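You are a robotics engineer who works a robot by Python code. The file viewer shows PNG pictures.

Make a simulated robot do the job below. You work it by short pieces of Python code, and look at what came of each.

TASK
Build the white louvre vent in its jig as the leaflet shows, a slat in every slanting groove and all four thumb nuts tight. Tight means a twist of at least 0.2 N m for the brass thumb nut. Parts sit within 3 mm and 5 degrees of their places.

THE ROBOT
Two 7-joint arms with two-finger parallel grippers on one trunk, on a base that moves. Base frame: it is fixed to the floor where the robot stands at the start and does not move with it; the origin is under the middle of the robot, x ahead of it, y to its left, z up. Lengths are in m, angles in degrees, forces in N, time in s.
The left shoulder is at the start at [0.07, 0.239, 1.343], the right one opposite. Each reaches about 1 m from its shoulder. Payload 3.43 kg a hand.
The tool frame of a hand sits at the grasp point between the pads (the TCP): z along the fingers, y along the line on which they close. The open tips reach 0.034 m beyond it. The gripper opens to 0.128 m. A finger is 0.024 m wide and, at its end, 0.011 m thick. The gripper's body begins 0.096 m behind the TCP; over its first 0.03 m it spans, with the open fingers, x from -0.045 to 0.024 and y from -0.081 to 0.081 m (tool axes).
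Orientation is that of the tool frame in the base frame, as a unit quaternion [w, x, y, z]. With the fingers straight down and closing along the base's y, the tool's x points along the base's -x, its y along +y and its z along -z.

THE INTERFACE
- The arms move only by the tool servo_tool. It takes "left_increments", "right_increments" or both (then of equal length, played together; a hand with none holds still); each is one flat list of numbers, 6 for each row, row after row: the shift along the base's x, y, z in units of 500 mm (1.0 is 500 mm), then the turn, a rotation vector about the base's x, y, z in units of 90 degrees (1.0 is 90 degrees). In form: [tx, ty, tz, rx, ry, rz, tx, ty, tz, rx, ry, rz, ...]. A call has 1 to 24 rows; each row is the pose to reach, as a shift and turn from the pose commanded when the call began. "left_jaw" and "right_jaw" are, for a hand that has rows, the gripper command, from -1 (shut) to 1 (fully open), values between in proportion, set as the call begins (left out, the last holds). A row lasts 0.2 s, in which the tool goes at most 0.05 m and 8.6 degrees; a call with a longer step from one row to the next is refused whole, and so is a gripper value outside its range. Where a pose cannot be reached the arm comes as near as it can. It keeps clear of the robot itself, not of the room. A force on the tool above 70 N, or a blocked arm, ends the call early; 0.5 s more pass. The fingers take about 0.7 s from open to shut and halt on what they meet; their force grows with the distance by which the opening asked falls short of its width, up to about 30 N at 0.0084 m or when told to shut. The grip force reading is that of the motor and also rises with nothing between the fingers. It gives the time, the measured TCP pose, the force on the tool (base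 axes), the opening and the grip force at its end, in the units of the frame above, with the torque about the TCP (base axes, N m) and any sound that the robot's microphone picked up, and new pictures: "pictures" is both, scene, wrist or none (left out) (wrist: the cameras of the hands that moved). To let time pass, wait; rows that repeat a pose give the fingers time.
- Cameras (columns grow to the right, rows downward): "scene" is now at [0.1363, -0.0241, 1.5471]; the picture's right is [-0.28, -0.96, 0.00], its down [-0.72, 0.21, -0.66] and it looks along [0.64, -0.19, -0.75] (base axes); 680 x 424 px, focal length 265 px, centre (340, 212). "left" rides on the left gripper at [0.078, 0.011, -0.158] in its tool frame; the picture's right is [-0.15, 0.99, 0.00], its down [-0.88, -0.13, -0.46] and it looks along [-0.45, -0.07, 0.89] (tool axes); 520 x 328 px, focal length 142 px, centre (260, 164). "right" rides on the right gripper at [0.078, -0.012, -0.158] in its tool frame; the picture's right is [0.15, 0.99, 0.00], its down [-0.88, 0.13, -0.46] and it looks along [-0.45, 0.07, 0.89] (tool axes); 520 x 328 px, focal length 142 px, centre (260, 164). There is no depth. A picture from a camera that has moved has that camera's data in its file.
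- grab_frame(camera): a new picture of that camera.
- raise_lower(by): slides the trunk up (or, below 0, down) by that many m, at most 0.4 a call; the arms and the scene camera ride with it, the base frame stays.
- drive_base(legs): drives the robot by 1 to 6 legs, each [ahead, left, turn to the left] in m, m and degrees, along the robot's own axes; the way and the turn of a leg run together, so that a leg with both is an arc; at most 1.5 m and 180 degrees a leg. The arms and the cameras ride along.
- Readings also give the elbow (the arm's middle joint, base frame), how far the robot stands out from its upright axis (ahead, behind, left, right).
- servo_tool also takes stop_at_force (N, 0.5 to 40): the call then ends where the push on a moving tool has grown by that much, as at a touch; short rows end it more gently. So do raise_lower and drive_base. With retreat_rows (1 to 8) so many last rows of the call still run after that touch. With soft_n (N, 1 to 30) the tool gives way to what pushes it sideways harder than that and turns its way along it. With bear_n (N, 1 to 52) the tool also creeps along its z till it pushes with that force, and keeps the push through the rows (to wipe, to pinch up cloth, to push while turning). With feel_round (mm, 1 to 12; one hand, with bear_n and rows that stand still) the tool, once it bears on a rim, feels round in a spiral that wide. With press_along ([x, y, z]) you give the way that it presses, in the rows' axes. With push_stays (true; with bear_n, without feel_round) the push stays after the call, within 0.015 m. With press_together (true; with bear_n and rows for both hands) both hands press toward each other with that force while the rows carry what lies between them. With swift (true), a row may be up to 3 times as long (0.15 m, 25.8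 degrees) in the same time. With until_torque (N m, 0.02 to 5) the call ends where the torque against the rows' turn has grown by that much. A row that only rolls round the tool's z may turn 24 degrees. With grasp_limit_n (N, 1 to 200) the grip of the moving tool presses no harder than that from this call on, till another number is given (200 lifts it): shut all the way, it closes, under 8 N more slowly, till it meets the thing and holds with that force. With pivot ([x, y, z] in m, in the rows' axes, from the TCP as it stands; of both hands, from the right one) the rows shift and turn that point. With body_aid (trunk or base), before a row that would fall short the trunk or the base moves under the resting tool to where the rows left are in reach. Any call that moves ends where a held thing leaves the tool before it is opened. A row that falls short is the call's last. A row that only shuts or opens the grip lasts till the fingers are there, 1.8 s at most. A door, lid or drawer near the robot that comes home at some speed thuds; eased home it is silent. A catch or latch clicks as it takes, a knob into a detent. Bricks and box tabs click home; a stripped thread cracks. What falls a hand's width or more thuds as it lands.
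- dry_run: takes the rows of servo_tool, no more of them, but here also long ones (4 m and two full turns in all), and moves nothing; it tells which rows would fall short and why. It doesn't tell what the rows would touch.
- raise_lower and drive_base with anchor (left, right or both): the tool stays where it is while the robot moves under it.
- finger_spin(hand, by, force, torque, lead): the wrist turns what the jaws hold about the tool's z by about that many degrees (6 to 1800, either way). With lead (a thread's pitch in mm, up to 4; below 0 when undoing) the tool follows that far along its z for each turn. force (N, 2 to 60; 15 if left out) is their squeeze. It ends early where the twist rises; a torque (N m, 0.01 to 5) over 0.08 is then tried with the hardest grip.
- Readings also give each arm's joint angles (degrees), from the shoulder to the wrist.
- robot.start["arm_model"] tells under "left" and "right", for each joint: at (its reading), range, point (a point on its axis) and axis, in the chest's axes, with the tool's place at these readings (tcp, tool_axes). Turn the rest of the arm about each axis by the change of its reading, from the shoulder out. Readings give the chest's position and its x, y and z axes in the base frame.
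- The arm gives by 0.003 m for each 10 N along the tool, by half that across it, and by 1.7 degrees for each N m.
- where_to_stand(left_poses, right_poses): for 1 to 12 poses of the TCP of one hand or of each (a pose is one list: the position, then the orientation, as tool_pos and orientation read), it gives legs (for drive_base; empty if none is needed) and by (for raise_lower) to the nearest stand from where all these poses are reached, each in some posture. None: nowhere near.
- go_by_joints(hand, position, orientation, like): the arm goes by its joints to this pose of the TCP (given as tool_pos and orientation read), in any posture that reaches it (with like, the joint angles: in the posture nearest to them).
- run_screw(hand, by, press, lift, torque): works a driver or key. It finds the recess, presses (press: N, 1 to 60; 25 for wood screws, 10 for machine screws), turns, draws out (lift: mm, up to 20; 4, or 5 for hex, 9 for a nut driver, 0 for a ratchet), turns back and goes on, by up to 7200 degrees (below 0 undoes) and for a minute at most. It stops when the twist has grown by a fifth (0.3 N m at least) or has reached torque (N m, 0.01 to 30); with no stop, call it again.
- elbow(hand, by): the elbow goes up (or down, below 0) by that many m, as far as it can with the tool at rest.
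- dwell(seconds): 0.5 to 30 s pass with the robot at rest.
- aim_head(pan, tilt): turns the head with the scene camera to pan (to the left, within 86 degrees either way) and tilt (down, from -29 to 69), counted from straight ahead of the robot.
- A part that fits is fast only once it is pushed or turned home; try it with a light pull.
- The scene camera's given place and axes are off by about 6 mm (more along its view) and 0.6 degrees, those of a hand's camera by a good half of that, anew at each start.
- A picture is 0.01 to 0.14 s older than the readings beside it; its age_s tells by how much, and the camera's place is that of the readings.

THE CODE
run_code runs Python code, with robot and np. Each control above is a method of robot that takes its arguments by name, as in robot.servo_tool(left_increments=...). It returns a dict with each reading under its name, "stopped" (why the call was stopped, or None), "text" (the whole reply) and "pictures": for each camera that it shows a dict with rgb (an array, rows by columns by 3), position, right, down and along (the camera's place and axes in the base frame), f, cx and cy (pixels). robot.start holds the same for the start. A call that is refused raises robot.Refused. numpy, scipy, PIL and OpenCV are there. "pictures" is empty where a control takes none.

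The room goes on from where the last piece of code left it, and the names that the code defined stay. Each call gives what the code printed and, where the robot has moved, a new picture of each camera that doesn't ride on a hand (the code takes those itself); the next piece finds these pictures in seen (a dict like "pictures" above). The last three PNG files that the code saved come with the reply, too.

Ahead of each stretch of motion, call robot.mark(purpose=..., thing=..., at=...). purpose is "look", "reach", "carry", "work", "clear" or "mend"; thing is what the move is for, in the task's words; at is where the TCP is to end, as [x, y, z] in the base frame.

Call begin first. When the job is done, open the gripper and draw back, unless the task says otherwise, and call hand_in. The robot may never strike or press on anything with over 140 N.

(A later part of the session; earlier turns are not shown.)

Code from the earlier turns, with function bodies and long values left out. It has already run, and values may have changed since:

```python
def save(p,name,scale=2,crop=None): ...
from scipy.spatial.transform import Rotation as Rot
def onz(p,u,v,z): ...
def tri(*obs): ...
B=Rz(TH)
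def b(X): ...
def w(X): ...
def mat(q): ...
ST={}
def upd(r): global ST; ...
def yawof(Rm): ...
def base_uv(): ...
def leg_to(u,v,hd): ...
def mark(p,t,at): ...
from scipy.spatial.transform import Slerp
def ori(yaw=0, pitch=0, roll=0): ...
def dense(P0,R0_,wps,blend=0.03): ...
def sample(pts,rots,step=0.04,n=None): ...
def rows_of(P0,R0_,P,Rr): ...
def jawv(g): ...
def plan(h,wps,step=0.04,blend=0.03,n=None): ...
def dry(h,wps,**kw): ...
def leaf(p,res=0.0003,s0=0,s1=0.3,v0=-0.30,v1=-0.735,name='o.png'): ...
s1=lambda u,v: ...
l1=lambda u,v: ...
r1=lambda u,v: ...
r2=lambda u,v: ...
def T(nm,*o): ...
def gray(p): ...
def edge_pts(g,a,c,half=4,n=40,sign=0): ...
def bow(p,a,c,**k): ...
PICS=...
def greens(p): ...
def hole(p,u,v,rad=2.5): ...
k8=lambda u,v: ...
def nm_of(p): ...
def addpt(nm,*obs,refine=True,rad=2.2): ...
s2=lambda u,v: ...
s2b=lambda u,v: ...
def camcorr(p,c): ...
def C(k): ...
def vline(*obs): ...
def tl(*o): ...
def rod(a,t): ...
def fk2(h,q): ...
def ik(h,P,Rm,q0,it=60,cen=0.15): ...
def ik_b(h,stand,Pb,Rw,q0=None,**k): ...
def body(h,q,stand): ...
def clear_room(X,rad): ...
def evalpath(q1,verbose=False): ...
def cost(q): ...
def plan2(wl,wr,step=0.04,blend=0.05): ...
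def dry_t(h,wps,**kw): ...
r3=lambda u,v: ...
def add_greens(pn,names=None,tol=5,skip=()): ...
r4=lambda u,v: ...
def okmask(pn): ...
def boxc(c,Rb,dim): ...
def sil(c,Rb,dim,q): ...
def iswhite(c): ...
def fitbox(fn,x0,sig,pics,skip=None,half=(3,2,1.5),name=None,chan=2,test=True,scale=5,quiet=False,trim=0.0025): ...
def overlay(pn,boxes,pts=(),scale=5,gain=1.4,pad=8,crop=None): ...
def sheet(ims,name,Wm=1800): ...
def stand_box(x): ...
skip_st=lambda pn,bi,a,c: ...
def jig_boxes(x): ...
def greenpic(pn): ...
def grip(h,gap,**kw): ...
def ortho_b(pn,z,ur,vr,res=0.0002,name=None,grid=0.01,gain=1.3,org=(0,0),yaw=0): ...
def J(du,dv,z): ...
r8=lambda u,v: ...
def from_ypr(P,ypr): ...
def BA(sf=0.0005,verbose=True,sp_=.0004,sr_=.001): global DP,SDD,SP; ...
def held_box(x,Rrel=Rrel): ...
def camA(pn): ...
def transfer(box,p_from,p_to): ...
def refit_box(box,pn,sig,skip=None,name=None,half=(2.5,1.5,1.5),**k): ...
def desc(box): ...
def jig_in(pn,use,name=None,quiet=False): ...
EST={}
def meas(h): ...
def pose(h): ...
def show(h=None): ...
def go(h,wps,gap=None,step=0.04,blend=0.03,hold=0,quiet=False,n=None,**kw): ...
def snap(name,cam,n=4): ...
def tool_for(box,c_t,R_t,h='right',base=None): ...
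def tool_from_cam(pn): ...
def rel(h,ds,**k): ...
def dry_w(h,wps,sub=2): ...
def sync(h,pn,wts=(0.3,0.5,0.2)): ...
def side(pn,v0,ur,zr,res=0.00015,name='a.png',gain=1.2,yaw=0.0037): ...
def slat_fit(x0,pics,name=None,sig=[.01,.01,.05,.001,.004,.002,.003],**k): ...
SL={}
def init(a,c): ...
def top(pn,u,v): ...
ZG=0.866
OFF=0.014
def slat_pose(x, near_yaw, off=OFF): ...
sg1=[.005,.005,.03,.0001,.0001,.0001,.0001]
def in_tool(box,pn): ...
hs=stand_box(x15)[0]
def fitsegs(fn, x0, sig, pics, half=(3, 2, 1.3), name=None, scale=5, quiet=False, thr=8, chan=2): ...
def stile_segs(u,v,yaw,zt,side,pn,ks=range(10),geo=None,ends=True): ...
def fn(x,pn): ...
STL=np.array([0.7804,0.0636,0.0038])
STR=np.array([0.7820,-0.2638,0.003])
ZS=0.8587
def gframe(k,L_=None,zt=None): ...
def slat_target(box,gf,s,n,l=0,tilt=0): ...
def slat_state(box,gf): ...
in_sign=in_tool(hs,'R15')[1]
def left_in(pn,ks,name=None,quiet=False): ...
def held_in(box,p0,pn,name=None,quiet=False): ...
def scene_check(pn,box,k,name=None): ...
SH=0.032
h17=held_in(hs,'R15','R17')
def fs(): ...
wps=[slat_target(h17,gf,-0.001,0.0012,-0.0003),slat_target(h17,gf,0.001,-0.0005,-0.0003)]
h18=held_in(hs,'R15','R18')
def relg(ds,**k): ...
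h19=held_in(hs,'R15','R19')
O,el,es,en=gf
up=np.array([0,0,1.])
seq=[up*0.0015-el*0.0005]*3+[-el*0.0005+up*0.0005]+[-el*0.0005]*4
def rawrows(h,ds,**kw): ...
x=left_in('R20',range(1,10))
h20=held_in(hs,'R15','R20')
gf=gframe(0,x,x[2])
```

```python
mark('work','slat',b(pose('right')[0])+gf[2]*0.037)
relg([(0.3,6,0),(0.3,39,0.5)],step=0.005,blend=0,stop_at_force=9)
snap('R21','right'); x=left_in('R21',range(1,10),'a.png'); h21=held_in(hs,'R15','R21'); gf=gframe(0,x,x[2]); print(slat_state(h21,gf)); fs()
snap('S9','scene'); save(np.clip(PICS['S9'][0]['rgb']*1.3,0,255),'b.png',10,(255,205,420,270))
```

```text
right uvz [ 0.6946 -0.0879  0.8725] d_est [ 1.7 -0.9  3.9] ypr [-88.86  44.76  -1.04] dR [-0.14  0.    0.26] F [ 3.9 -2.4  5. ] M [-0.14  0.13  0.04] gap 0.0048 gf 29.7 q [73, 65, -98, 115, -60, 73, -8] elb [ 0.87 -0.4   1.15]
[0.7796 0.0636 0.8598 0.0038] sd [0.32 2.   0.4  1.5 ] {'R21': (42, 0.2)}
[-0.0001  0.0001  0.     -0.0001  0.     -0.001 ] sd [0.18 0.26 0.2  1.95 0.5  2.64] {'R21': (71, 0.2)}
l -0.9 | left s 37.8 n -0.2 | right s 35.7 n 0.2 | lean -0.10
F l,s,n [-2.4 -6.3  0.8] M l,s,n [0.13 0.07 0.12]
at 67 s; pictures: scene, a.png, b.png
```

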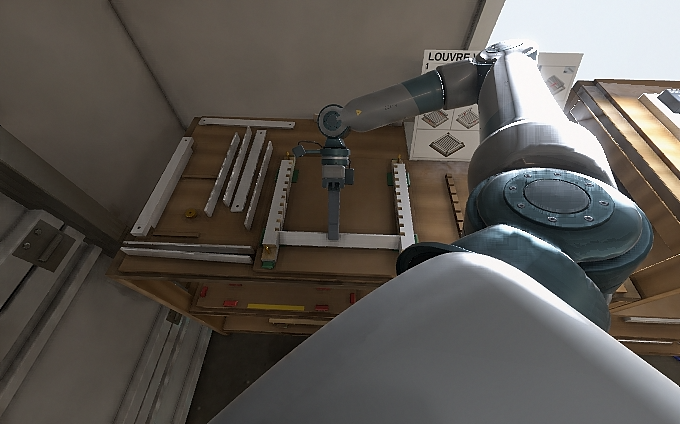

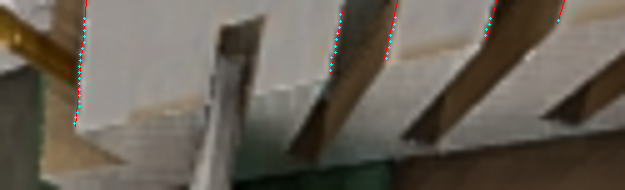

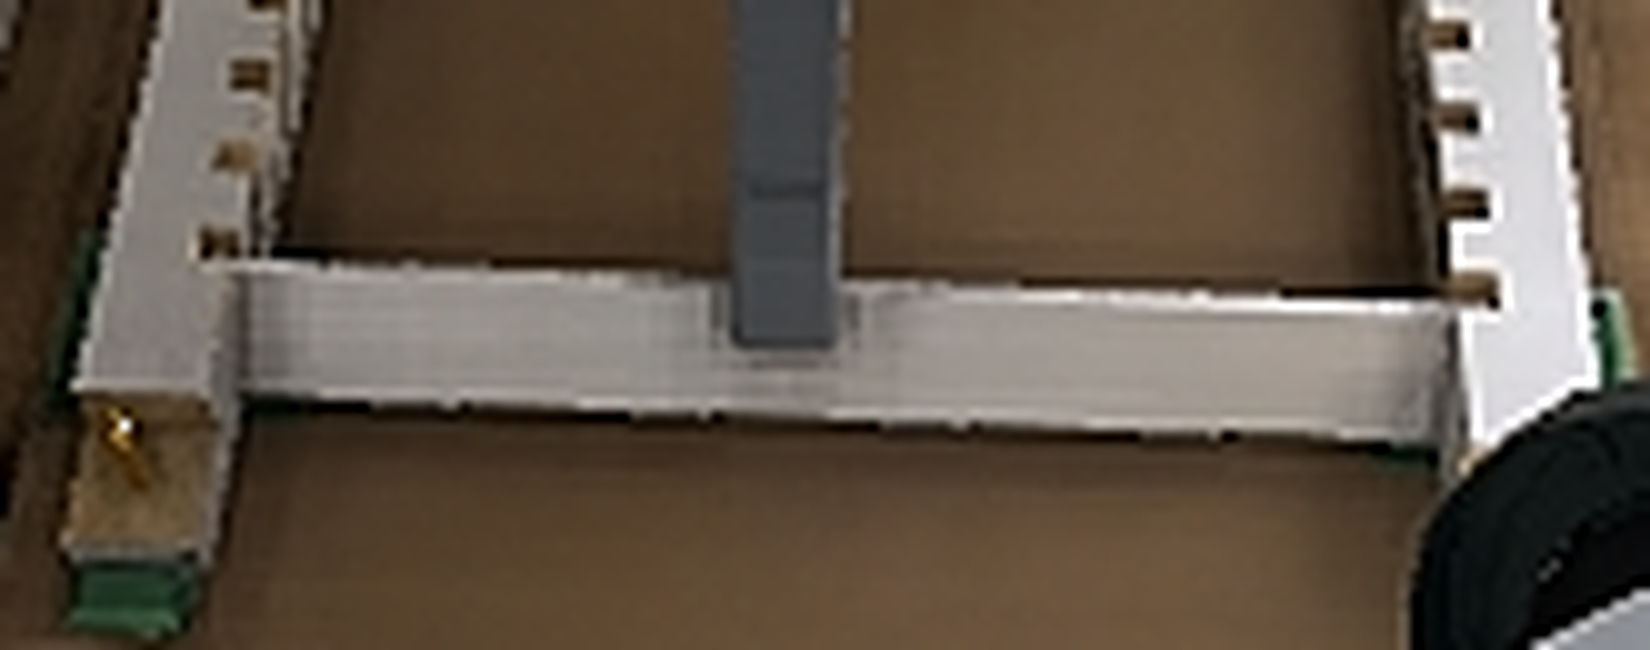

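```python
NP=[30]
def sn(cam='right'):
    NP[0]+=1; k=cam[0].upper()+'x%d'%NP[0]; snap(k,cam); return k
def to_next(key,near_yaw,via=(),off=OFF,zh=0.895,gap=0.016,dy=0.0,release=True,lift=0.945):
    global pnH,xH
    O,el,es,en=gf
    if release:
        P=b(meas('right')[0]); mark('clear','slat',P-es*0.04); grip('right',gap)
    P,Rm=pose('right'); P=b(P); c,Rt=slat_pose(SL[key],near_yaw,off); c=c+dy*b(Rt[:,1])[:2]
    wps=[(P-es*0.035,None)]; pts=[np.array(v,float) for v in via]+[np.array([*c,lift-0.01])]
    sl=Slerp([0,1],Rot.from_matrix([Rm,Rt])); chain=[P-es*0.035]+pts; d=np.cumsum([np.linalg.norm(chain[i+1]-chain[i]) for i in range(len(pts))])
    wps+=[(p,sl(t).as_matrix()) for p,t in zip(pts,d/d[-1])]+[([*c,zh],None)]
    t_=dry_w('right',wps)
    if 'every row' not in t_: print(t_); return
    mark('reach','slat',[*c,ZG]); go('right',wps,blend=0.025,step=0.045)
    pnH=sn(); xH=slat_fit(SL[key],[pnH],None,sig=sg1); print('moved by',np.round((xH[:3]-SL[key][:3])*[1000,1000,57.3],1))
    sheet([overlay(pnH,[stand_box(xH)[0]],scale=4,gain=1.1,crop=(170,0,370,210))],'a.png')
to_next('R2',180,via=[[0.76,-0.25,0.95]])
pS=sn('scene'); save(np.clip(PICS[pS][0]['rgb']*1.3,0,255),'b.png',8,(250,140,430,275))
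```

```text
right uvz [ 0.7685 -0.6794  0.8942] d_est [-0.2 -1.9 -0.8] ypr [-178.31   -0.02   -0.23] dR [-0.23 -0.02 -0.05] F [-0.9 -0.9  0.2] M [0.05 0.01 0.03] gap 0.016 gf 0.0 q [81, 140, -105, 108, -90, 68, 9] elb [ 0.45 -0.7   1.26]
[ 0.7513 -0.6746  0.0264  0.8112  0.314   0.006   0.0315] sd [0.26 0.33 3.2  0.1  0.1  0.1  0.1 ] {'Rx31': (95, 0.43)}
moved by [-3.4  3.2 -0.2]
at 73 s; pictures: scene, a.png, b.png
```

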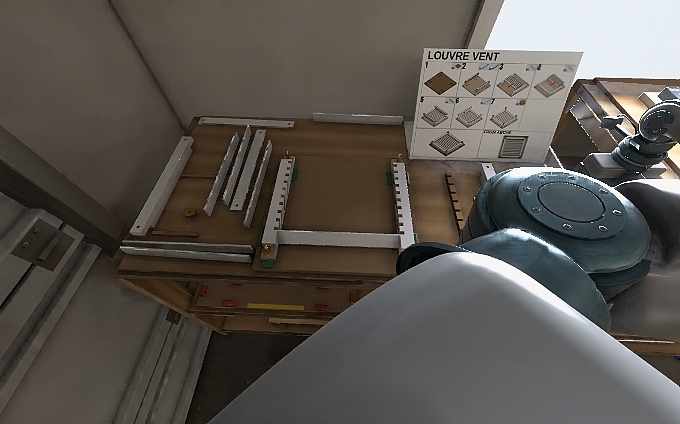

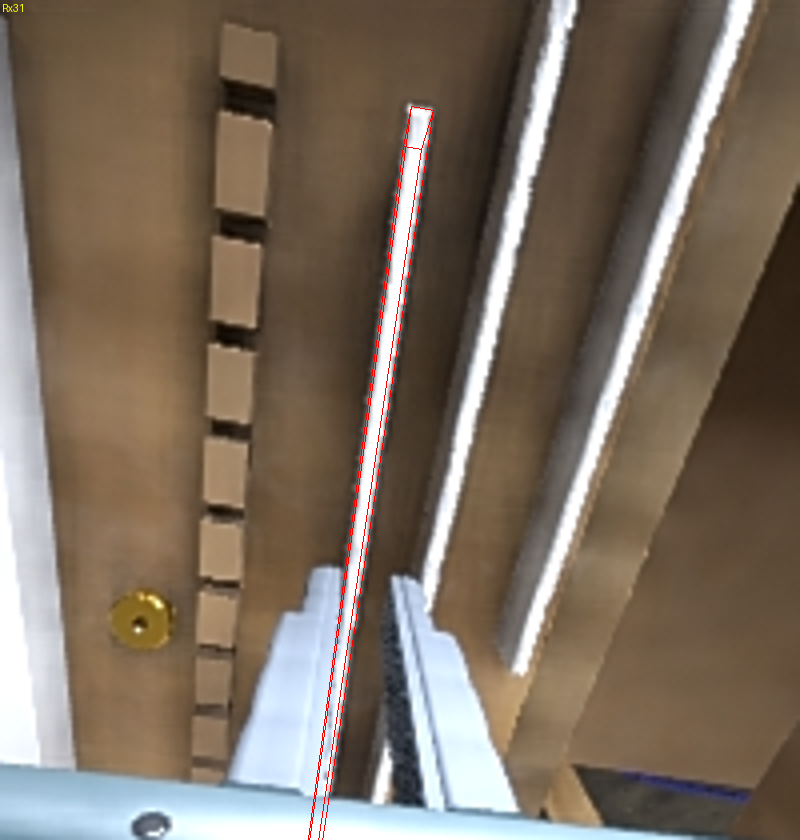

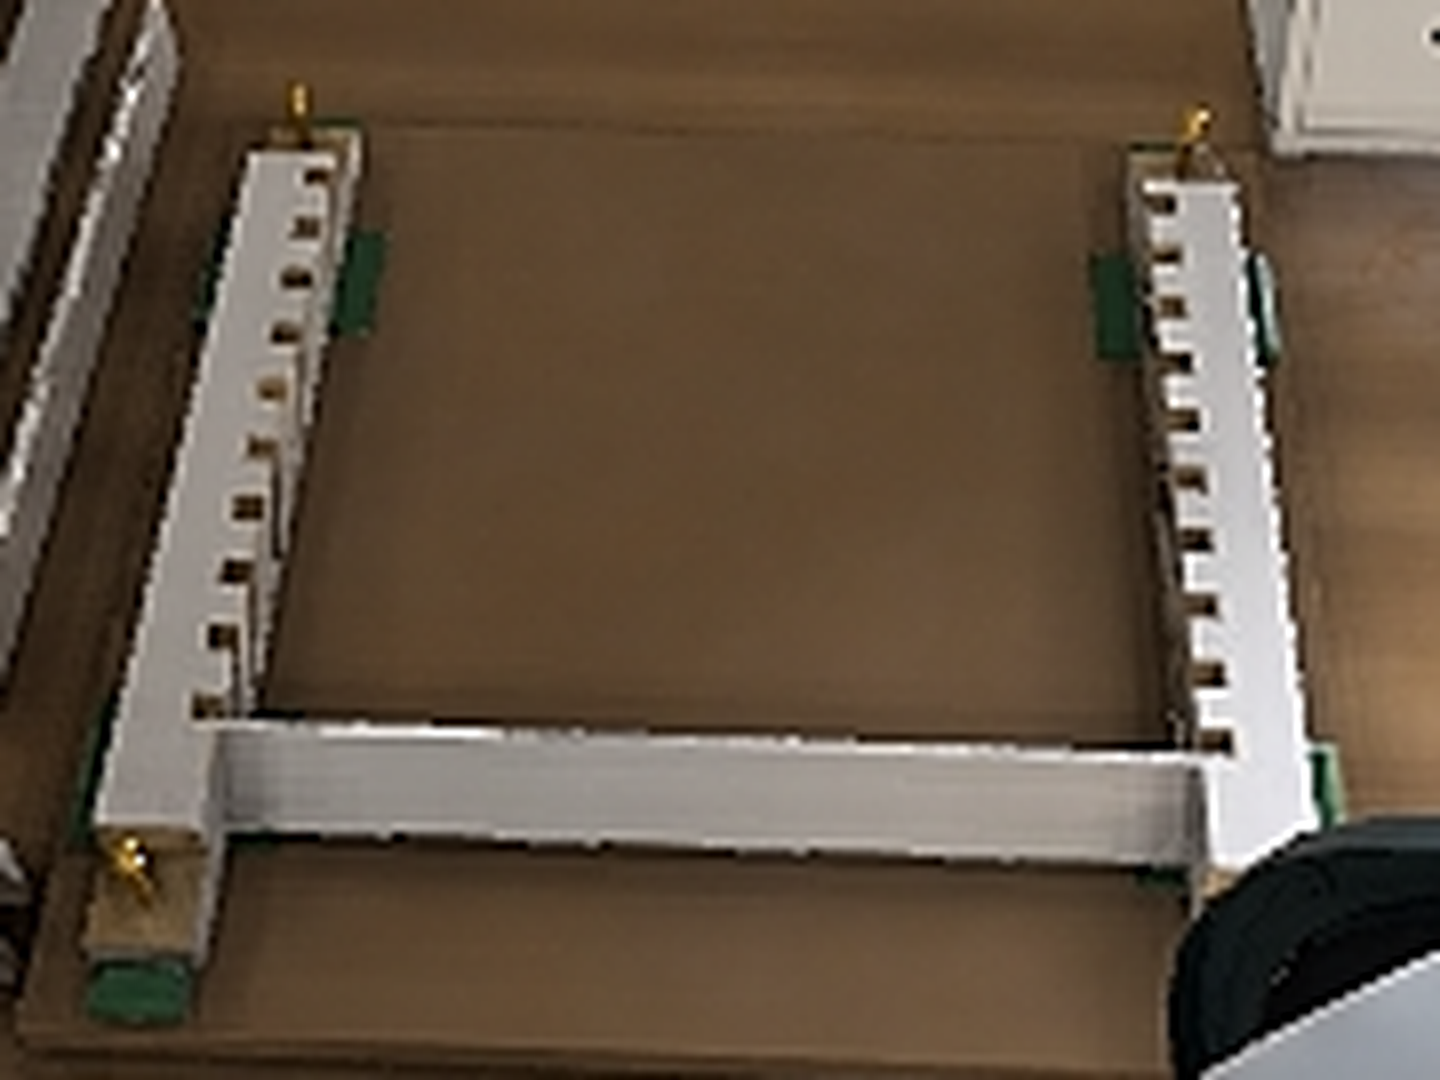

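```python
def stiles_from_scene(pn,ks=range(10)):
    def fn(x,p_):
        L_=stile_segs(x[0],x[1],x[2],x[6],'L',p_,ks=ks); R_=stile_segs(x[3],x[4],x[5],x[6],'R',p_,ks=ks)
        return [np.vstack([a,c]) for a,c in zip(L_,R_)]
    x=fitsegs(fn,[*STL,*STR,ZS],[.002,.002,.003]*2+[.001],[pn],quiet=True); print('L',x[:3],'R',x[3:6],'z',round(x[6],4),'spacing',round(x[1]-x[4],4),'R-L du',round(x[3]-x[0],4)); return x
stiles_from_scene('S7'); stiles_from_scene('S8',range(2,10)); stiles_from_scene(pS,range(1,10))
for k in ('R3','R4'): SL[k]=slat_fit(SL[k],[pnH],sig=[.001,.005,.03]+sg1[3:]) if k=='R3' else slat_fit(SL[k],[pnH],sig=sg1)
def fuse(pn,we=0.25):
    # spread the reading noise: move the picture's place toward the mean of tool reading, camera place and estimate
    p,cam=PICS[pn]; DP[pn]=np.zeros(6); Pc,Rm=tool_from_cam(pn); Pm=p['tool'][0]; Pe=p['est'][0]
    Pf=(1-we)*(0.62*Pc+0.38*Pm)+we*Pe; A=np.stack([p['right'],p['down'],p['along']],1); DP[pn][:3]=A.T@(Pf-Pc); return Pf,Rm
def pick_slat(near_yaw,off=OFF,dy=0.0,zg=ZG):
    global pnG,hs,in_sign
    EST['right']=tool_from_cam(pnH); c,Rm=slat_pose(xH,near_yaw,off); c=c+(0.0007+dy)*b(Rm[:,1])[:2]; P=b(pose('right')[0])
    mark('reach','slat',[*c,zg])
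    go('right',[([*c,P[2]-0.008],Rm),([*c,zg],None)],step=0.015,blend=0.004,quiet=True)
    grip('right',0); show('right'); pnG=sn(); EST['right']=fuse(pnG)
    P,Rm=pose('right'); x=xH.copy(); xt=b(Rm[:,0]); x[:2]=b(P)[:2]-off*xt[:2]-0.0007*b(Rm[:,1])[:2]; x[2]=np.arctan2(xt[1],xt[0])
    x=slat_fit(x,[pnG],None,sig=[.003,.003,.004]+sg1[3:]); hs=stand_box(x)[0]; c_,in_sign=in_tool(hs,pnG); print('in tool',c_,np.round(np.degrees(Rot.from_matrix(in_sign@np.diag(np.sign(np.diag(in_sign))).T).as_rotvec()),2))
    return ST['right_finger_gap']>0.003
LB=-0.0008
def carry_slat(k,first,via,fr=None):
    global gf,pnI,hI
    gf=gframe(k); pt=slat_target(hs,gf,-0.011,0.004,LB+0.0005); P,Rm=pose('right'); P=b(P); sl=Slerp([0,1],Rot.from_matrix([Rm,pt[1]]))
    pts=[P+np.array(first)]+[np.array(v,float) for v in via]+[pt[0]+[0.012,0,0.03]]; d=np.cumsum([0]+[np.linalg.norm(pts[i+1]-pts[i]) for i in range(len(pts)-1)]); d=d/d[-1] if fr is None else [0]+list(fr)+[1]
    wps=[(P+[0,0,0.045],None)]+[(p,sl(t).as_matrix()) for p,t in zip(pts,d)]+[pt]
    t_=dry_w('right',wps)
    if 'every row' not in t_: print(t_); return
    mark('carry','slat',slat_target(hs,gf,0.0375,0)[0]); go('right',wps,blend=0.025,step=0.045)
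    look_slat(k,'a.png')
def look_slat(k,name=None):
    global gf,pnI,hI
    pnI=sn(); x=left_in(pnI,[j for j in range(10) if j!=k],name); hI=held_in(hs,pnG,pnI,quiet=True); gf=gframe(k,x,x[2]); print(slat_state(hI,gf)); fs()
if pick_slat(180): carry_slat(1,[0,0.01,0.08],[[0.78,-0.38,0.96]],[0.5])
```

```text
L [0.7803 0.0637 0.0046] R [ 0.7818 -0.2639  0.0016] z 0.8587 spacing 0.3276 R-L du 0.0014
L [0.78   0.064  0.0042] R [ 0.7816 -0.2637  0.0029] z 0.8588 spacing 0.3278 R-L du 0.0016
L [0.78   0.0642 0.0045] R [ 0.7812 -0.2642  0.0042] z 0.8588 spacing 0.3284 R-L du 0.0012
[ 0.7935 -0.7025  0.0032  0.8112  0.314   0.0061  0.0315] sd [1.   0.19 2.19 0.1  0.1  0.09 0.1 ] {'Rx31': (97, 0.12)}
[ 0.8994 -0.747   0.0036  0.8112  0.314   0.0061  0.0315] sd [0.66 0.16 2.07 0.1  0.1  0.09 0.1 ] {'Rx31': (111, 0.12)}
right uvz [ 0.7656 -0.6746  0.866 ] d_est [0.2 0.4 0. ] ypr [-178.32    0.24    0.21] dR [0.21 0.24 0.17] F [-0.2  0.5  0.5] M [-0.01 -0.01  0.  ] gap 0.0048 gf 30.4 q [84, 140, -110, 107, -93, 66, 10] elb [ 0.46 -0.71  1.24]
[ 0.7511 -0.6747  0.0286  0.8112  0.314   0.0059  0.0315] sd [0.19 0.33 2.81 0.1  0.1  0.1  0.1 ] {'Rx33': (67, 0.28)}
in tool [-0.0141  0.0003  0.0391] [-0.22  0.24  0.05]
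right uvz [ 0.7523 -0.086   0.9091] d_est [-0.1  0.1  0.8] ypr [-89.7   45.21  -0.28] dR [ 0.06 -0.01 -0.27] F [ 0.8 -0.2 -0.5] M [-0.   -0.05  0.03] gap 0.0048 gf 30.0 q [74, 66, -92, 107, -56, 82, -12] elb [ 0.87 -0.41  1.17]
[0.7781 0.0639 0.8599 0.0064] sd [0.05 0.09 0.16 0.75] {'Rx34': (204, 0.11)}
l -0.5 | left s -13.9 n 3.1 | right s -13.1 n 3.2 | lean 0.04
F l,s,n [-0.2 -0.2 -0.9] M l,s,n [-0.05 -0.02  0.02]
at 79 s; pictures: scene, a.png
```

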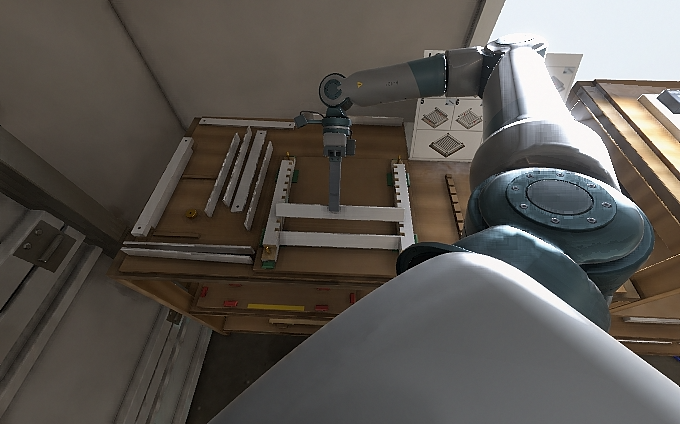

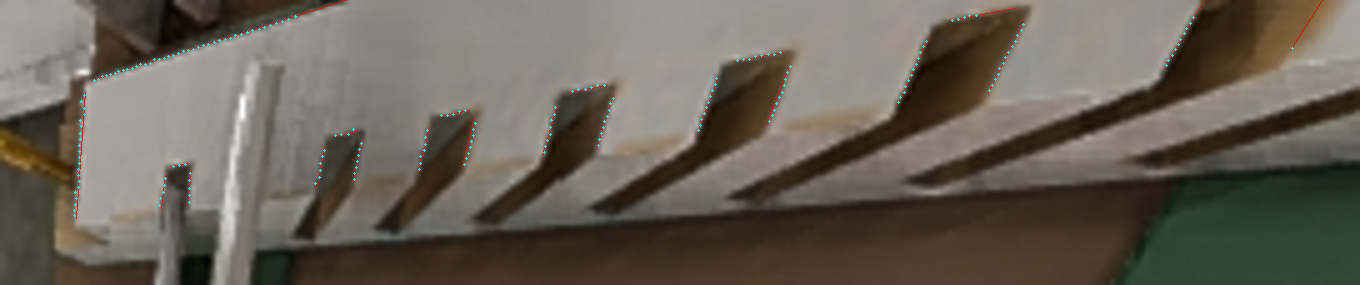

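```python
STL=np.array([0.7800,0.0642,0.0045]); STR=np.array([0.7812,-0.2642,0.0040])
def padplane(box,pn):
    P,Rm=tool_from_cam(pn); Rt=B.T@Rm; c_,R_=in_tool(box,pn); D=np.diag(np.sign(np.diag(R_))); ry=Rot.from_matrix(R_@D).as_rotvec()[1]
    c_[1]=-0.0006; return (b(P)+Rt@c_,Rt@Rot.from_rotvec([0,ry,np.radians(0.12)]).as_matrix()@D,box[2])
c_,R_=in_tool(hI,pnI); print(c_,np.degrees(Rot.from_matrix(R_@np.diag(np.sign(np.diag(R_)))).as_rotvec()))
c_,R_=in_tool(h20,'R20'); print(c_,np.degrees(Rot.from_matrix(R_@np.diag(np.sign(np.diag(R_)))).as_rotvec()))
def look_slat(k,name=None):
    global gf,pnI,hI
    pnI=sn(); x=left_in(pnI,[j for j in range(10) if j!=k],name)
    hI=refit_box(padplane(transfer(hs,pnG,pnI),pnI),pnI,[.0001,.0003,.0001,.001,.0003,.002],quiet=True); gf=gframe(k,x,x[2]); print(slat_state(hI,gf)); fs()
def posrows(h,poses,**kw):
    P0,R0_=pose(h); P=np.array([w(p) for p,_ in poses]); Rr=Rot.from_matrix(np.array([r for _,r in poses]))
    r_=upd(robot.servo_tool(**{h+'_increments':rows_of(P0,R0_,P,Rr)},**kw)); EST[h]=(P[-1],poses[-1][1]); show(h)
    extra=[x for x in r_['text'].split('\n') if not x.startswith(('left_','right_','clock','trunk','robot x','stands','chest','head','right joints allow'))]
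    if extra: print(extra)
    if r_['stopped']: EST[h]=meas(h)
    return r_
def insert_slat(k):
    EST['right']=tool_from_cam(pnI)
    seq=[(-9,3,1.0,-0.7),(-5,2,1.0,-1),(-2,0.6,1.0,-1),(-2,0.6,0.3,-1),(-2,0.6,-0.5,-1),(-0.5,0,-0.5,-0.6),(1,-0.6,-0.5,0),(2,-0.8,-0.4,0),(5,-0.6,-0.2,0),(10,-0.4,0,0),(15,-0.3,0,0),(20,-0.2,0,0),(25,-0.2,0,0),(30,-0.2,0,0),(34.5,-0.2,0,0),(37.5,-0.2,0,0),(39.3,-0.2,0,0),(39.3,-0.2,0,0),(39.3,-0.2,0,0)]
    poses=[slat_target(hI,gf,s/1000,n/1000,LB+l/1000,t) for s,n,l,t in seq]
    mark('work','slat',poses[-1][0]); r_=posrows('right',poses,stop_at_force=9)
    look_slat(k); pS=sn('scene'); save(np.clip(PICS[pS][0]['rgb']*1.3,0,255),'b.png',7,(250,140,430,275)); return r_
look_slat(1); r_=insert_slat(1)
```

```text
[-0.0145 -0.0001  0.039 ] [-0.1675  0.1402 -0.0832]
[-0.0145 -0.      0.0382] [-0.008   0.2248 -0.012 ]
[0.7781 0.0639 0.8599 0.0065] sd [0.05 0.09 0.16 0.74] {'Rx35': (204, 0.11)}
l 0.1 | left s -13.9 n 3.1 | right s -13.4 n 4.0 | lean 0.21
F l,s,n [-0.2 -0.2 -0.9] M l,s,n [-0.05 -0.02  0.02]
right uvz [ 0.7189 -0.0871  0.8718] d_est [ 1.2 -0.3  1.3] ypr [-89.56  44.95  -0.42] dR [-0.08 -0.05 -0.07] F [ 0.3 -0.4 -0.2] M [ 0.03 -0.06 -0.04] gap 0.0048 gf 30.4 q [70, 66, -94, 111, -60, 76, -11] elb [ 0.87 -0.41  1.15]
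["stopped in row 19 (right hand): the force on the tool changed by as much as was asked; the commanded pose now lies on the row's line, as far along as the tool got"]
[0.7784 0.0648 0.8611 0.0045] sd [0.27 0.3  0.3  1.49] {'Rx36': (61, 0.11)}
l -0.8 | left s 36.9 n -0.1 | right s 37.0 n 0.7 | lean -0.05
F l,s,n [-0.4 -0.1 -0.4] M l,s,n [-0.06  0.01 -0.05]
at 83 s; pictures: scene, b.png
```

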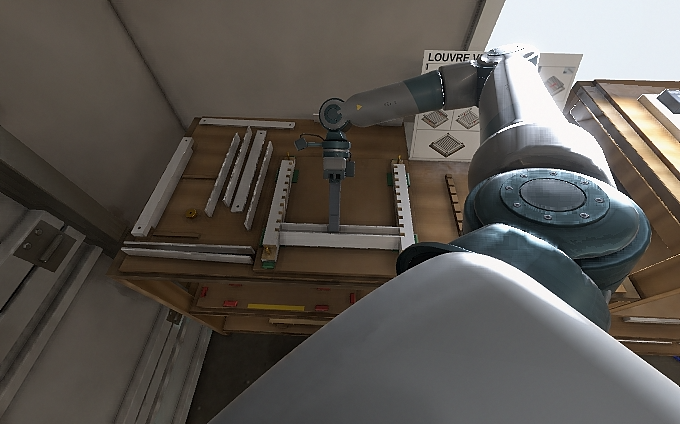

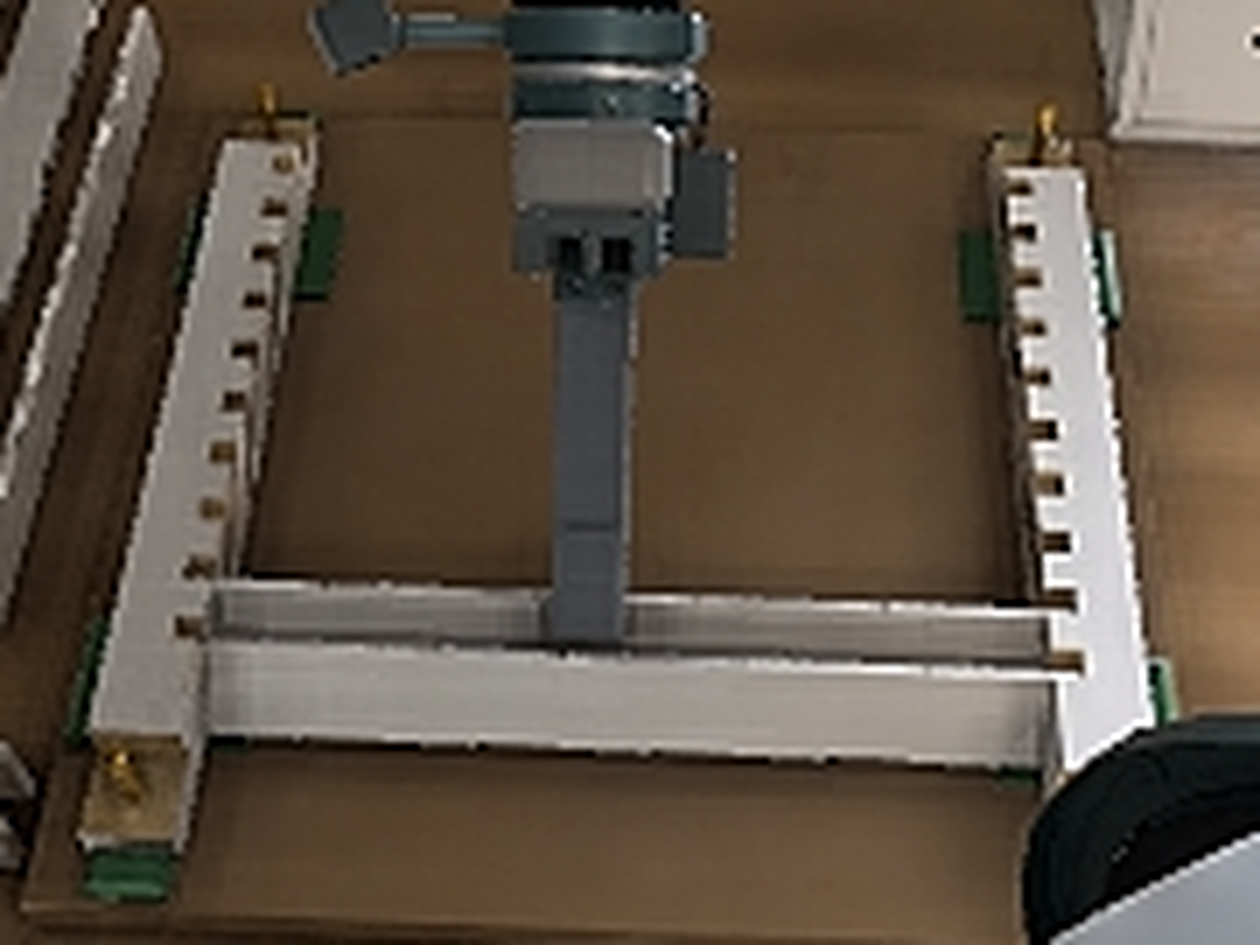

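```python
def padplane(box,pn):
    P,Rm=tool_from_cam(pn); Rt=B.T@Rm; c_,R_=in_tool(box,pn); D=np.diag(np.sign(np.diag(R_))); ry=Rot.from_matrix(R_@D).as_rotvec()[1]
    c_[1]=-0.0003; return (b(P)+Rt@c_,Rt@Rot.from_rotvec([0,ry,0]).as_matrix()@D,box[2])
EST['right']=fuse(pnI,0)
to_next('R3',180,via=[[0.79,-0.25,0.95]])
dv=np.abs(xH[:3]-SL['R3'][:3])
if dv[0]<0.006 and dv[1]<0.004 and dv[2]<0.02:
    if pick_slat(180): carry_slat(2,[0,0.01,0.08],[[0.80,-0.38,0.96]],[0.5])
```

```text
right uvz [ 0.806  -0.7044  0.8941] d_est [-1.4 -2.  -0.9] ypr [-179.69    0.34   -0.13] dR [-0.13  0.34  0.13] F [ 0.2  0.4 -0.3] M [-0.02  0.04  0.01] gap 0.0161 gf 0.1 q [79, 135, -106, 98, -85, 66, 6] elb [ 0.5  -0.7   1.27]
[ 0.7918 -0.7039  0.0016  0.8112  0.314   0.006   0.0315] sd [0.28 0.22 2.23 0.1  0.1  0.1  0.1 ] {'Rx38': (104, 0.28)}
moved by [-1.7 -1.4 -0.1]
right uvz [ 0.807  -0.7049  0.8646] d_est [ 1.2 -0.3 -1.4] ypr [-179.8    -0.24   -0.1 ] dR [-0.1  -0.24  0.1 ] F [0.3 0.3 0.5] M [ 0.01  0.15 -0.01] gap 0.005 gf 30.0 q [82, 134, -110, 97, -88, 63, 6] elb [ 0.5  -0.71  1.25]
[ 0.7923 -0.704   0.0025  0.8112  0.314   0.006   0.0315] sd [0.2  0.34 2.76 0.1  0.1  0.1  0.1 ] {'Rx39': (69, 0.28)}
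in tool [-0.0146 -0.      0.0385] [ 0.1  -0.24  0.05]
right uvz [ 0.7781 -0.0855  0.9069] d_est [ 1.6  0.4 -1. ] ypr [-90.55  45.19   0.69] dR [ 0.09  0.29 -0.47] F [-0.4 -0.6 -1. ] M [ 0.03  0.   -0.01] gap 0.005 gf 30.1 q [71, 66, -87, 103, -56, 86, -14] elb [ 0.87 -0.41  1.16]
[0.7777 0.0648 0.859  0.0057] sd [0.06 0.09 0.15 0.75] {'Rx40': (226, 0.11)}
l 0.5 | left s -13.8 n -0.1 | right s -12.2 n 1.3 | lean 0.19
F l,s,n [-0.6  1.  -0.4] M l,s,n [ 0.   -0.01 -0.03]
at 94 s; pictures: scene, a.png
```

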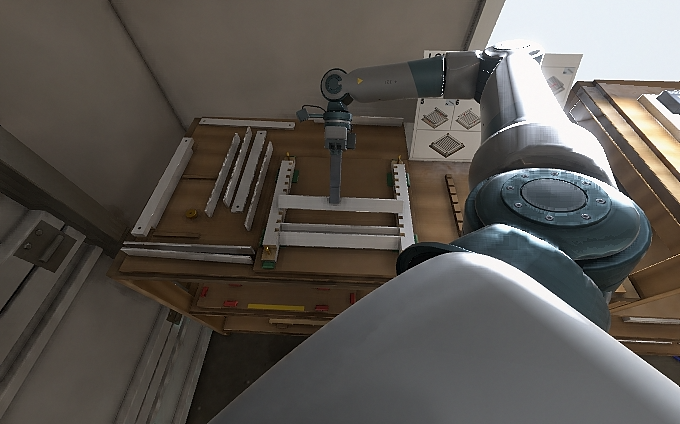

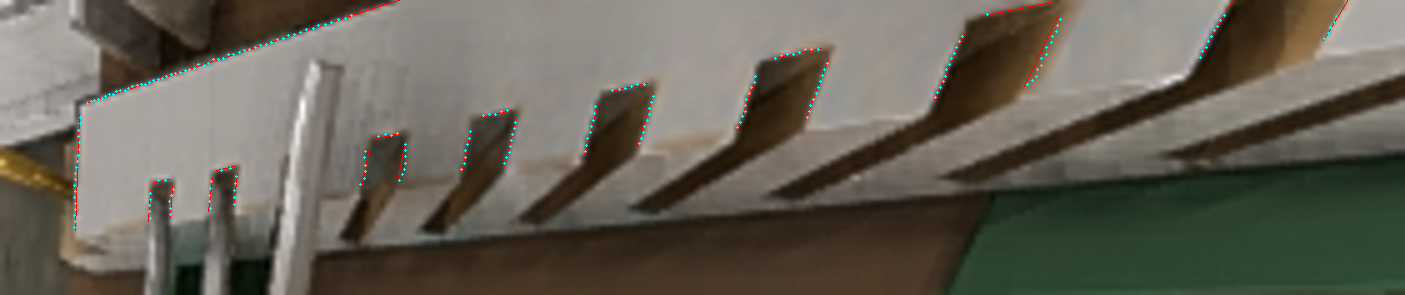

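```python
def seated():
    O,el,es,en=gf; c,Rb,dim=hI; s=(c-O)@es+SH/2; return s>0.0352
r_=insert_slat(2)
if seated():
    EST['right']=fuse(pnI,0)
    to_next('R4',180,via=[[0.82,-0.25,0.95]])
```

```text
right uvz [ 0.7425 -0.0865  0.8721] d_est [ 0.9 -0.9  2.7] ypr [-89.73  44.61   0.03] dR [-0.06 -0.39  0.19] F [ 3.5 -0.3  3.3] M [-0.05  0.07 -0.04] gap 0.005 gf 30.4 q [68, 65, -90, 107, -60, 79, -13] elb [ 0.87 -0.41  1.14]
[0.7781 0.0638 0.8606 0.0044] sd [0.32 0.27 0.32 1.49] {'Rx41': (73, 0.19)}
l -0.5 | left s 37.8 n 0.2 | right s 37.8 n -0.6 | lean -0.40
F l,s,n [-0.3 -4.8 -0.1] M l,s,n [0.07 0.06 0.01]
right uvz [ 0.9113 -0.7466  0.8929] d_est [-2.1  0.3 -2.1] ypr [-179.69    0.25    0.33] dR [0.33 0.25 0.11] F [ 0.9  1.4 -0.1] M [0.01 0.   0.03] gap 0.0158 gf 0.0 q [77, 120, -106, 73, -75, 67, -7] elb [ 0.6  -0.68  1.26]
[ 0.898  -0.7467 -0.0004  0.8112  0.314   0.006   0.0315] sd [0.24 0.22 2.06 0.1  0.1  0.1  0.1 ] {'Rx43': (114, 0.44)}
moved by [-1.4  0.3 -0.2]
at 103 s; pictures: scene, b.png, a.png
```

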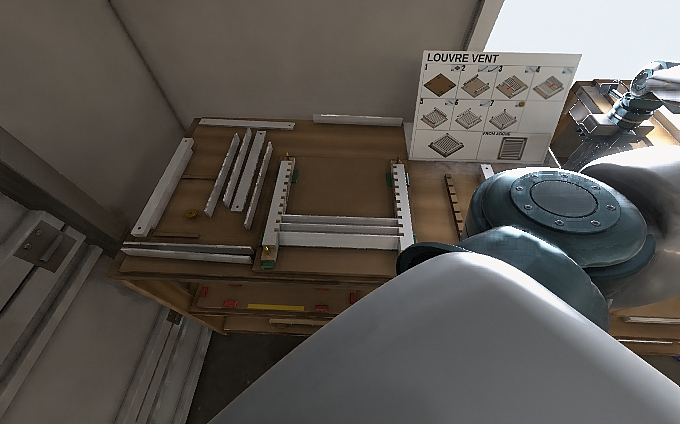

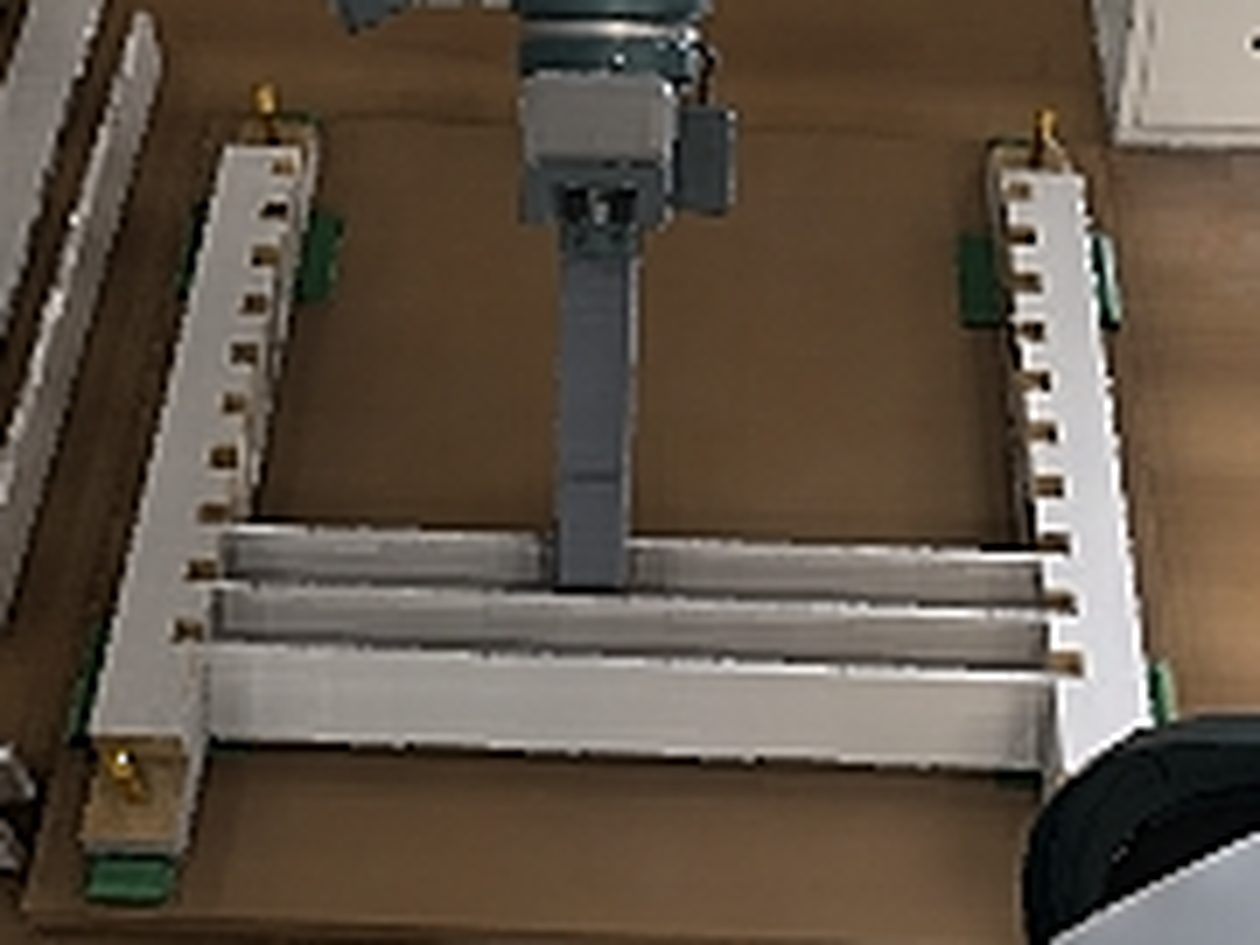

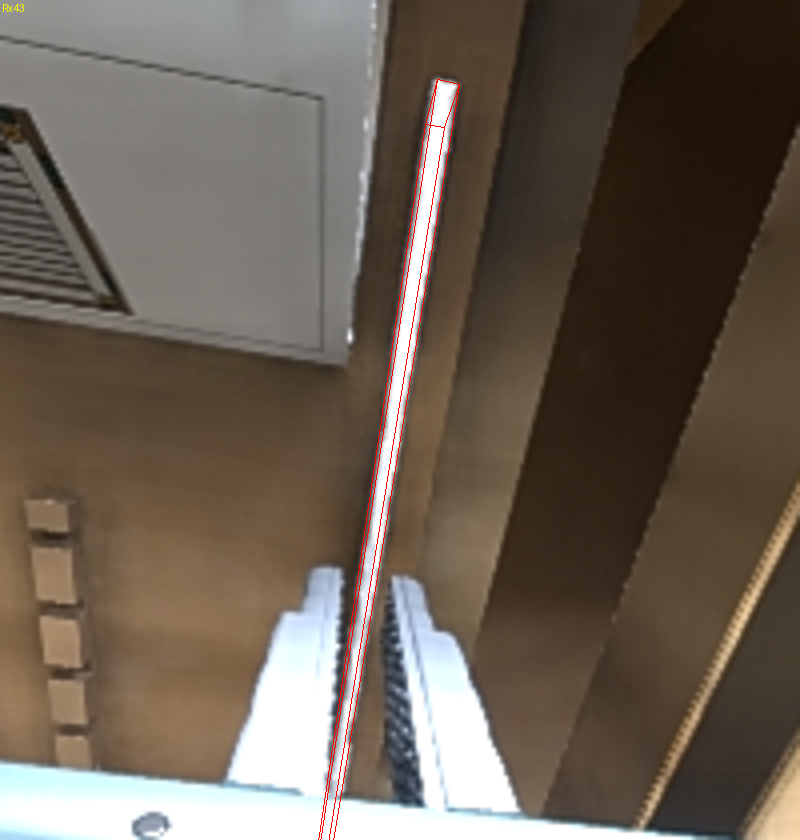

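```python
if pick_slat(180): carry_slat(3,[-0.08,0,0.085],[[0.81,-0.40,0.96]],[0.5])
```

```text
right uvz [ 0.9125 -0.7539  0.876 ] d_est [ 0.5 -6.6 10. ] ypr [179.73  -0.01  -2.29] dR [-2.29 -0.02 -0.25] F [-1.7 -6.6 26.2] M [-0.8   0.1   0.14] gap 0.0049 gf 30.4 q [77, 119, -109, 72, -76, 63, -5] elb [ 0.61 -0.68  1.25]
[ 0.8977 -0.7519 -0.0026  0.8112  0.314   0.006   0.0315] sd [0.19 0.34 2.94 0.1  0.1  0.1  0.1 ] {'Rx44': (42, 0.1)}
in tool [-0.0141 -0.0014  0.0467] [ 2.29 -0.02 -0.12]
right uvz [ 0.81   -0.083   0.9079] d_est [ 3.   3.  -6.1] ypr [-89.69  44.89  -0.09] dR [0.19 2.19 0.11] F [ 0.6  0.3 -1.2] M [-0.01  0.03  0.  ] gap 0.0049 gf 29.6 q [69, 64, -84, 96, -57, 90, -18] elb [ 0.87 -0.4   1.15]
[0.7771 0.0631 0.8589 0.0064] sd [0.05 0.08 0.14 0.54] {'Rx45': (256, 0.12)}
l 3.7 | left s -9.4 n -3.2 | right s -9.8 n -3.9 | lean -0.11
F l,s,n [ 0.3  0.4 -1.3] M l,s,n [0.03 0.01 0.01]
at 110 s; pictures: scene, a.png
```

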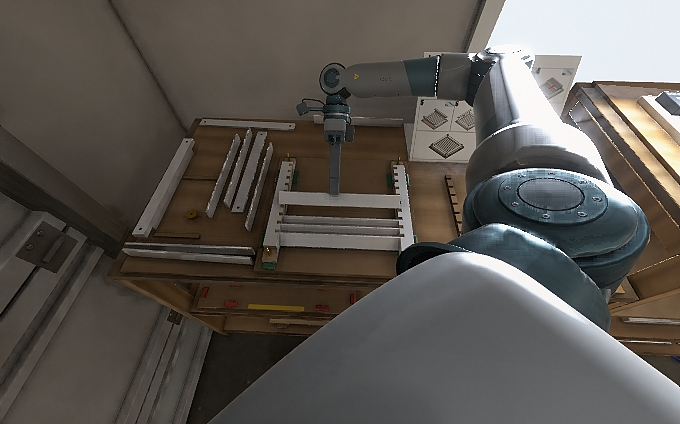

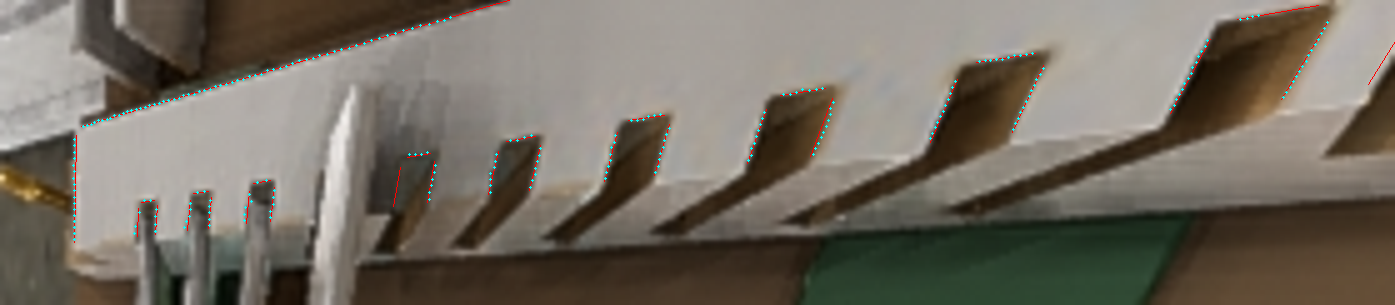

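```python
pS=sn('scene'); 
def scene_loc(pn,ks):
    def fn(x,p_):
        L_=stile_segs(STL[0]+x[0],STL[1]+x[1],STL[2],ZS+x[2],'L',p_,ks=ks); R_=stile_segs(STR[0]+x[0],STR[1]+x[1],STR[2],ZS+x[2],'R',p_,ks=ks)
        return [np.vstack([a,c]) for a,c in zip(L_,R_)]
    return fitsegs(fn,[0,0,0],[.001]*3,[pn],quiet=True)
def shift_pic(pn,d):
    p=PICS[pn][0]; A=np.stack([p['right'],p['down'],p['along']],1); DP[pn][:3]+=A.T@w(d)
d=scene_loc(pS,[0,1,2,6,7,8,9]); shift_pic(pS,gf[0]-gframe(3)[0]-d)
bx=(hI[0],hI[1],np.array([0.314,0.006,0.032]))
b2=refit_box(bx,[pnI,pS],[.0005,.003,.003,.2,.02,.01],name='a.png',half=(3,2,1.5),scale=7); print(slat_state(b2,gf)); c_,R_=in_tool(b2,pnI); print(c_,np.degrees(Rot.from_matrix(R_@np.diag(np.sign(np.diag(R_)))).as_rotvec()))
save(np.clip(PICS[pnG][0]['rgb']*1.1,0,255),'r.png',3,(0,0,520,230))
print(b(tri((C('S3'),604,219),(C('S0'),0,0))[0]) if 0 else '')
for nm,z in (('z.95',0.95),('z.97',0.97),('z1.0',1.0)): print(nm,b(onz(C('S3'),603,219,z)),b(onz(C('S3'),452,97,z)))
save(np.vstack([PICS['Sx32'][0]['rgb'][60:200,540:680],PICS[pS][0]['rgb'][60:200,540:680]]),'b.png',4)
```

```text
[-0.      0.001  -0.0043  0.0778  0.0005 -0.0003] sd [0.5  0.36 0.22 8.72 2.51 3.96] {'Rx45': (65, 0.13), 'Sx46': (141, 0.3)}
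l 3.7 | left s -5.0 n -1.0 | right s -5.6 n -1.6 | lean 4.35
[-0.0147 -0.0014  0.0507] [ 4.4591 -0.1984 -0.0081]

z.95 [ 0.5855 -0.8519  0.95  ] [ 1.2305 -0.8465  0.95  ]
z.97 [ 0.5767 -0.8226  0.97  ] [ 1.1948 -0.8174  0.97  ]
z1.0 [ 0.5634 -0.7786  1.    ] [ 1.1414 -0.7738  1.    ]
at 110 s; pictures: a.png, r.png, b.png
```

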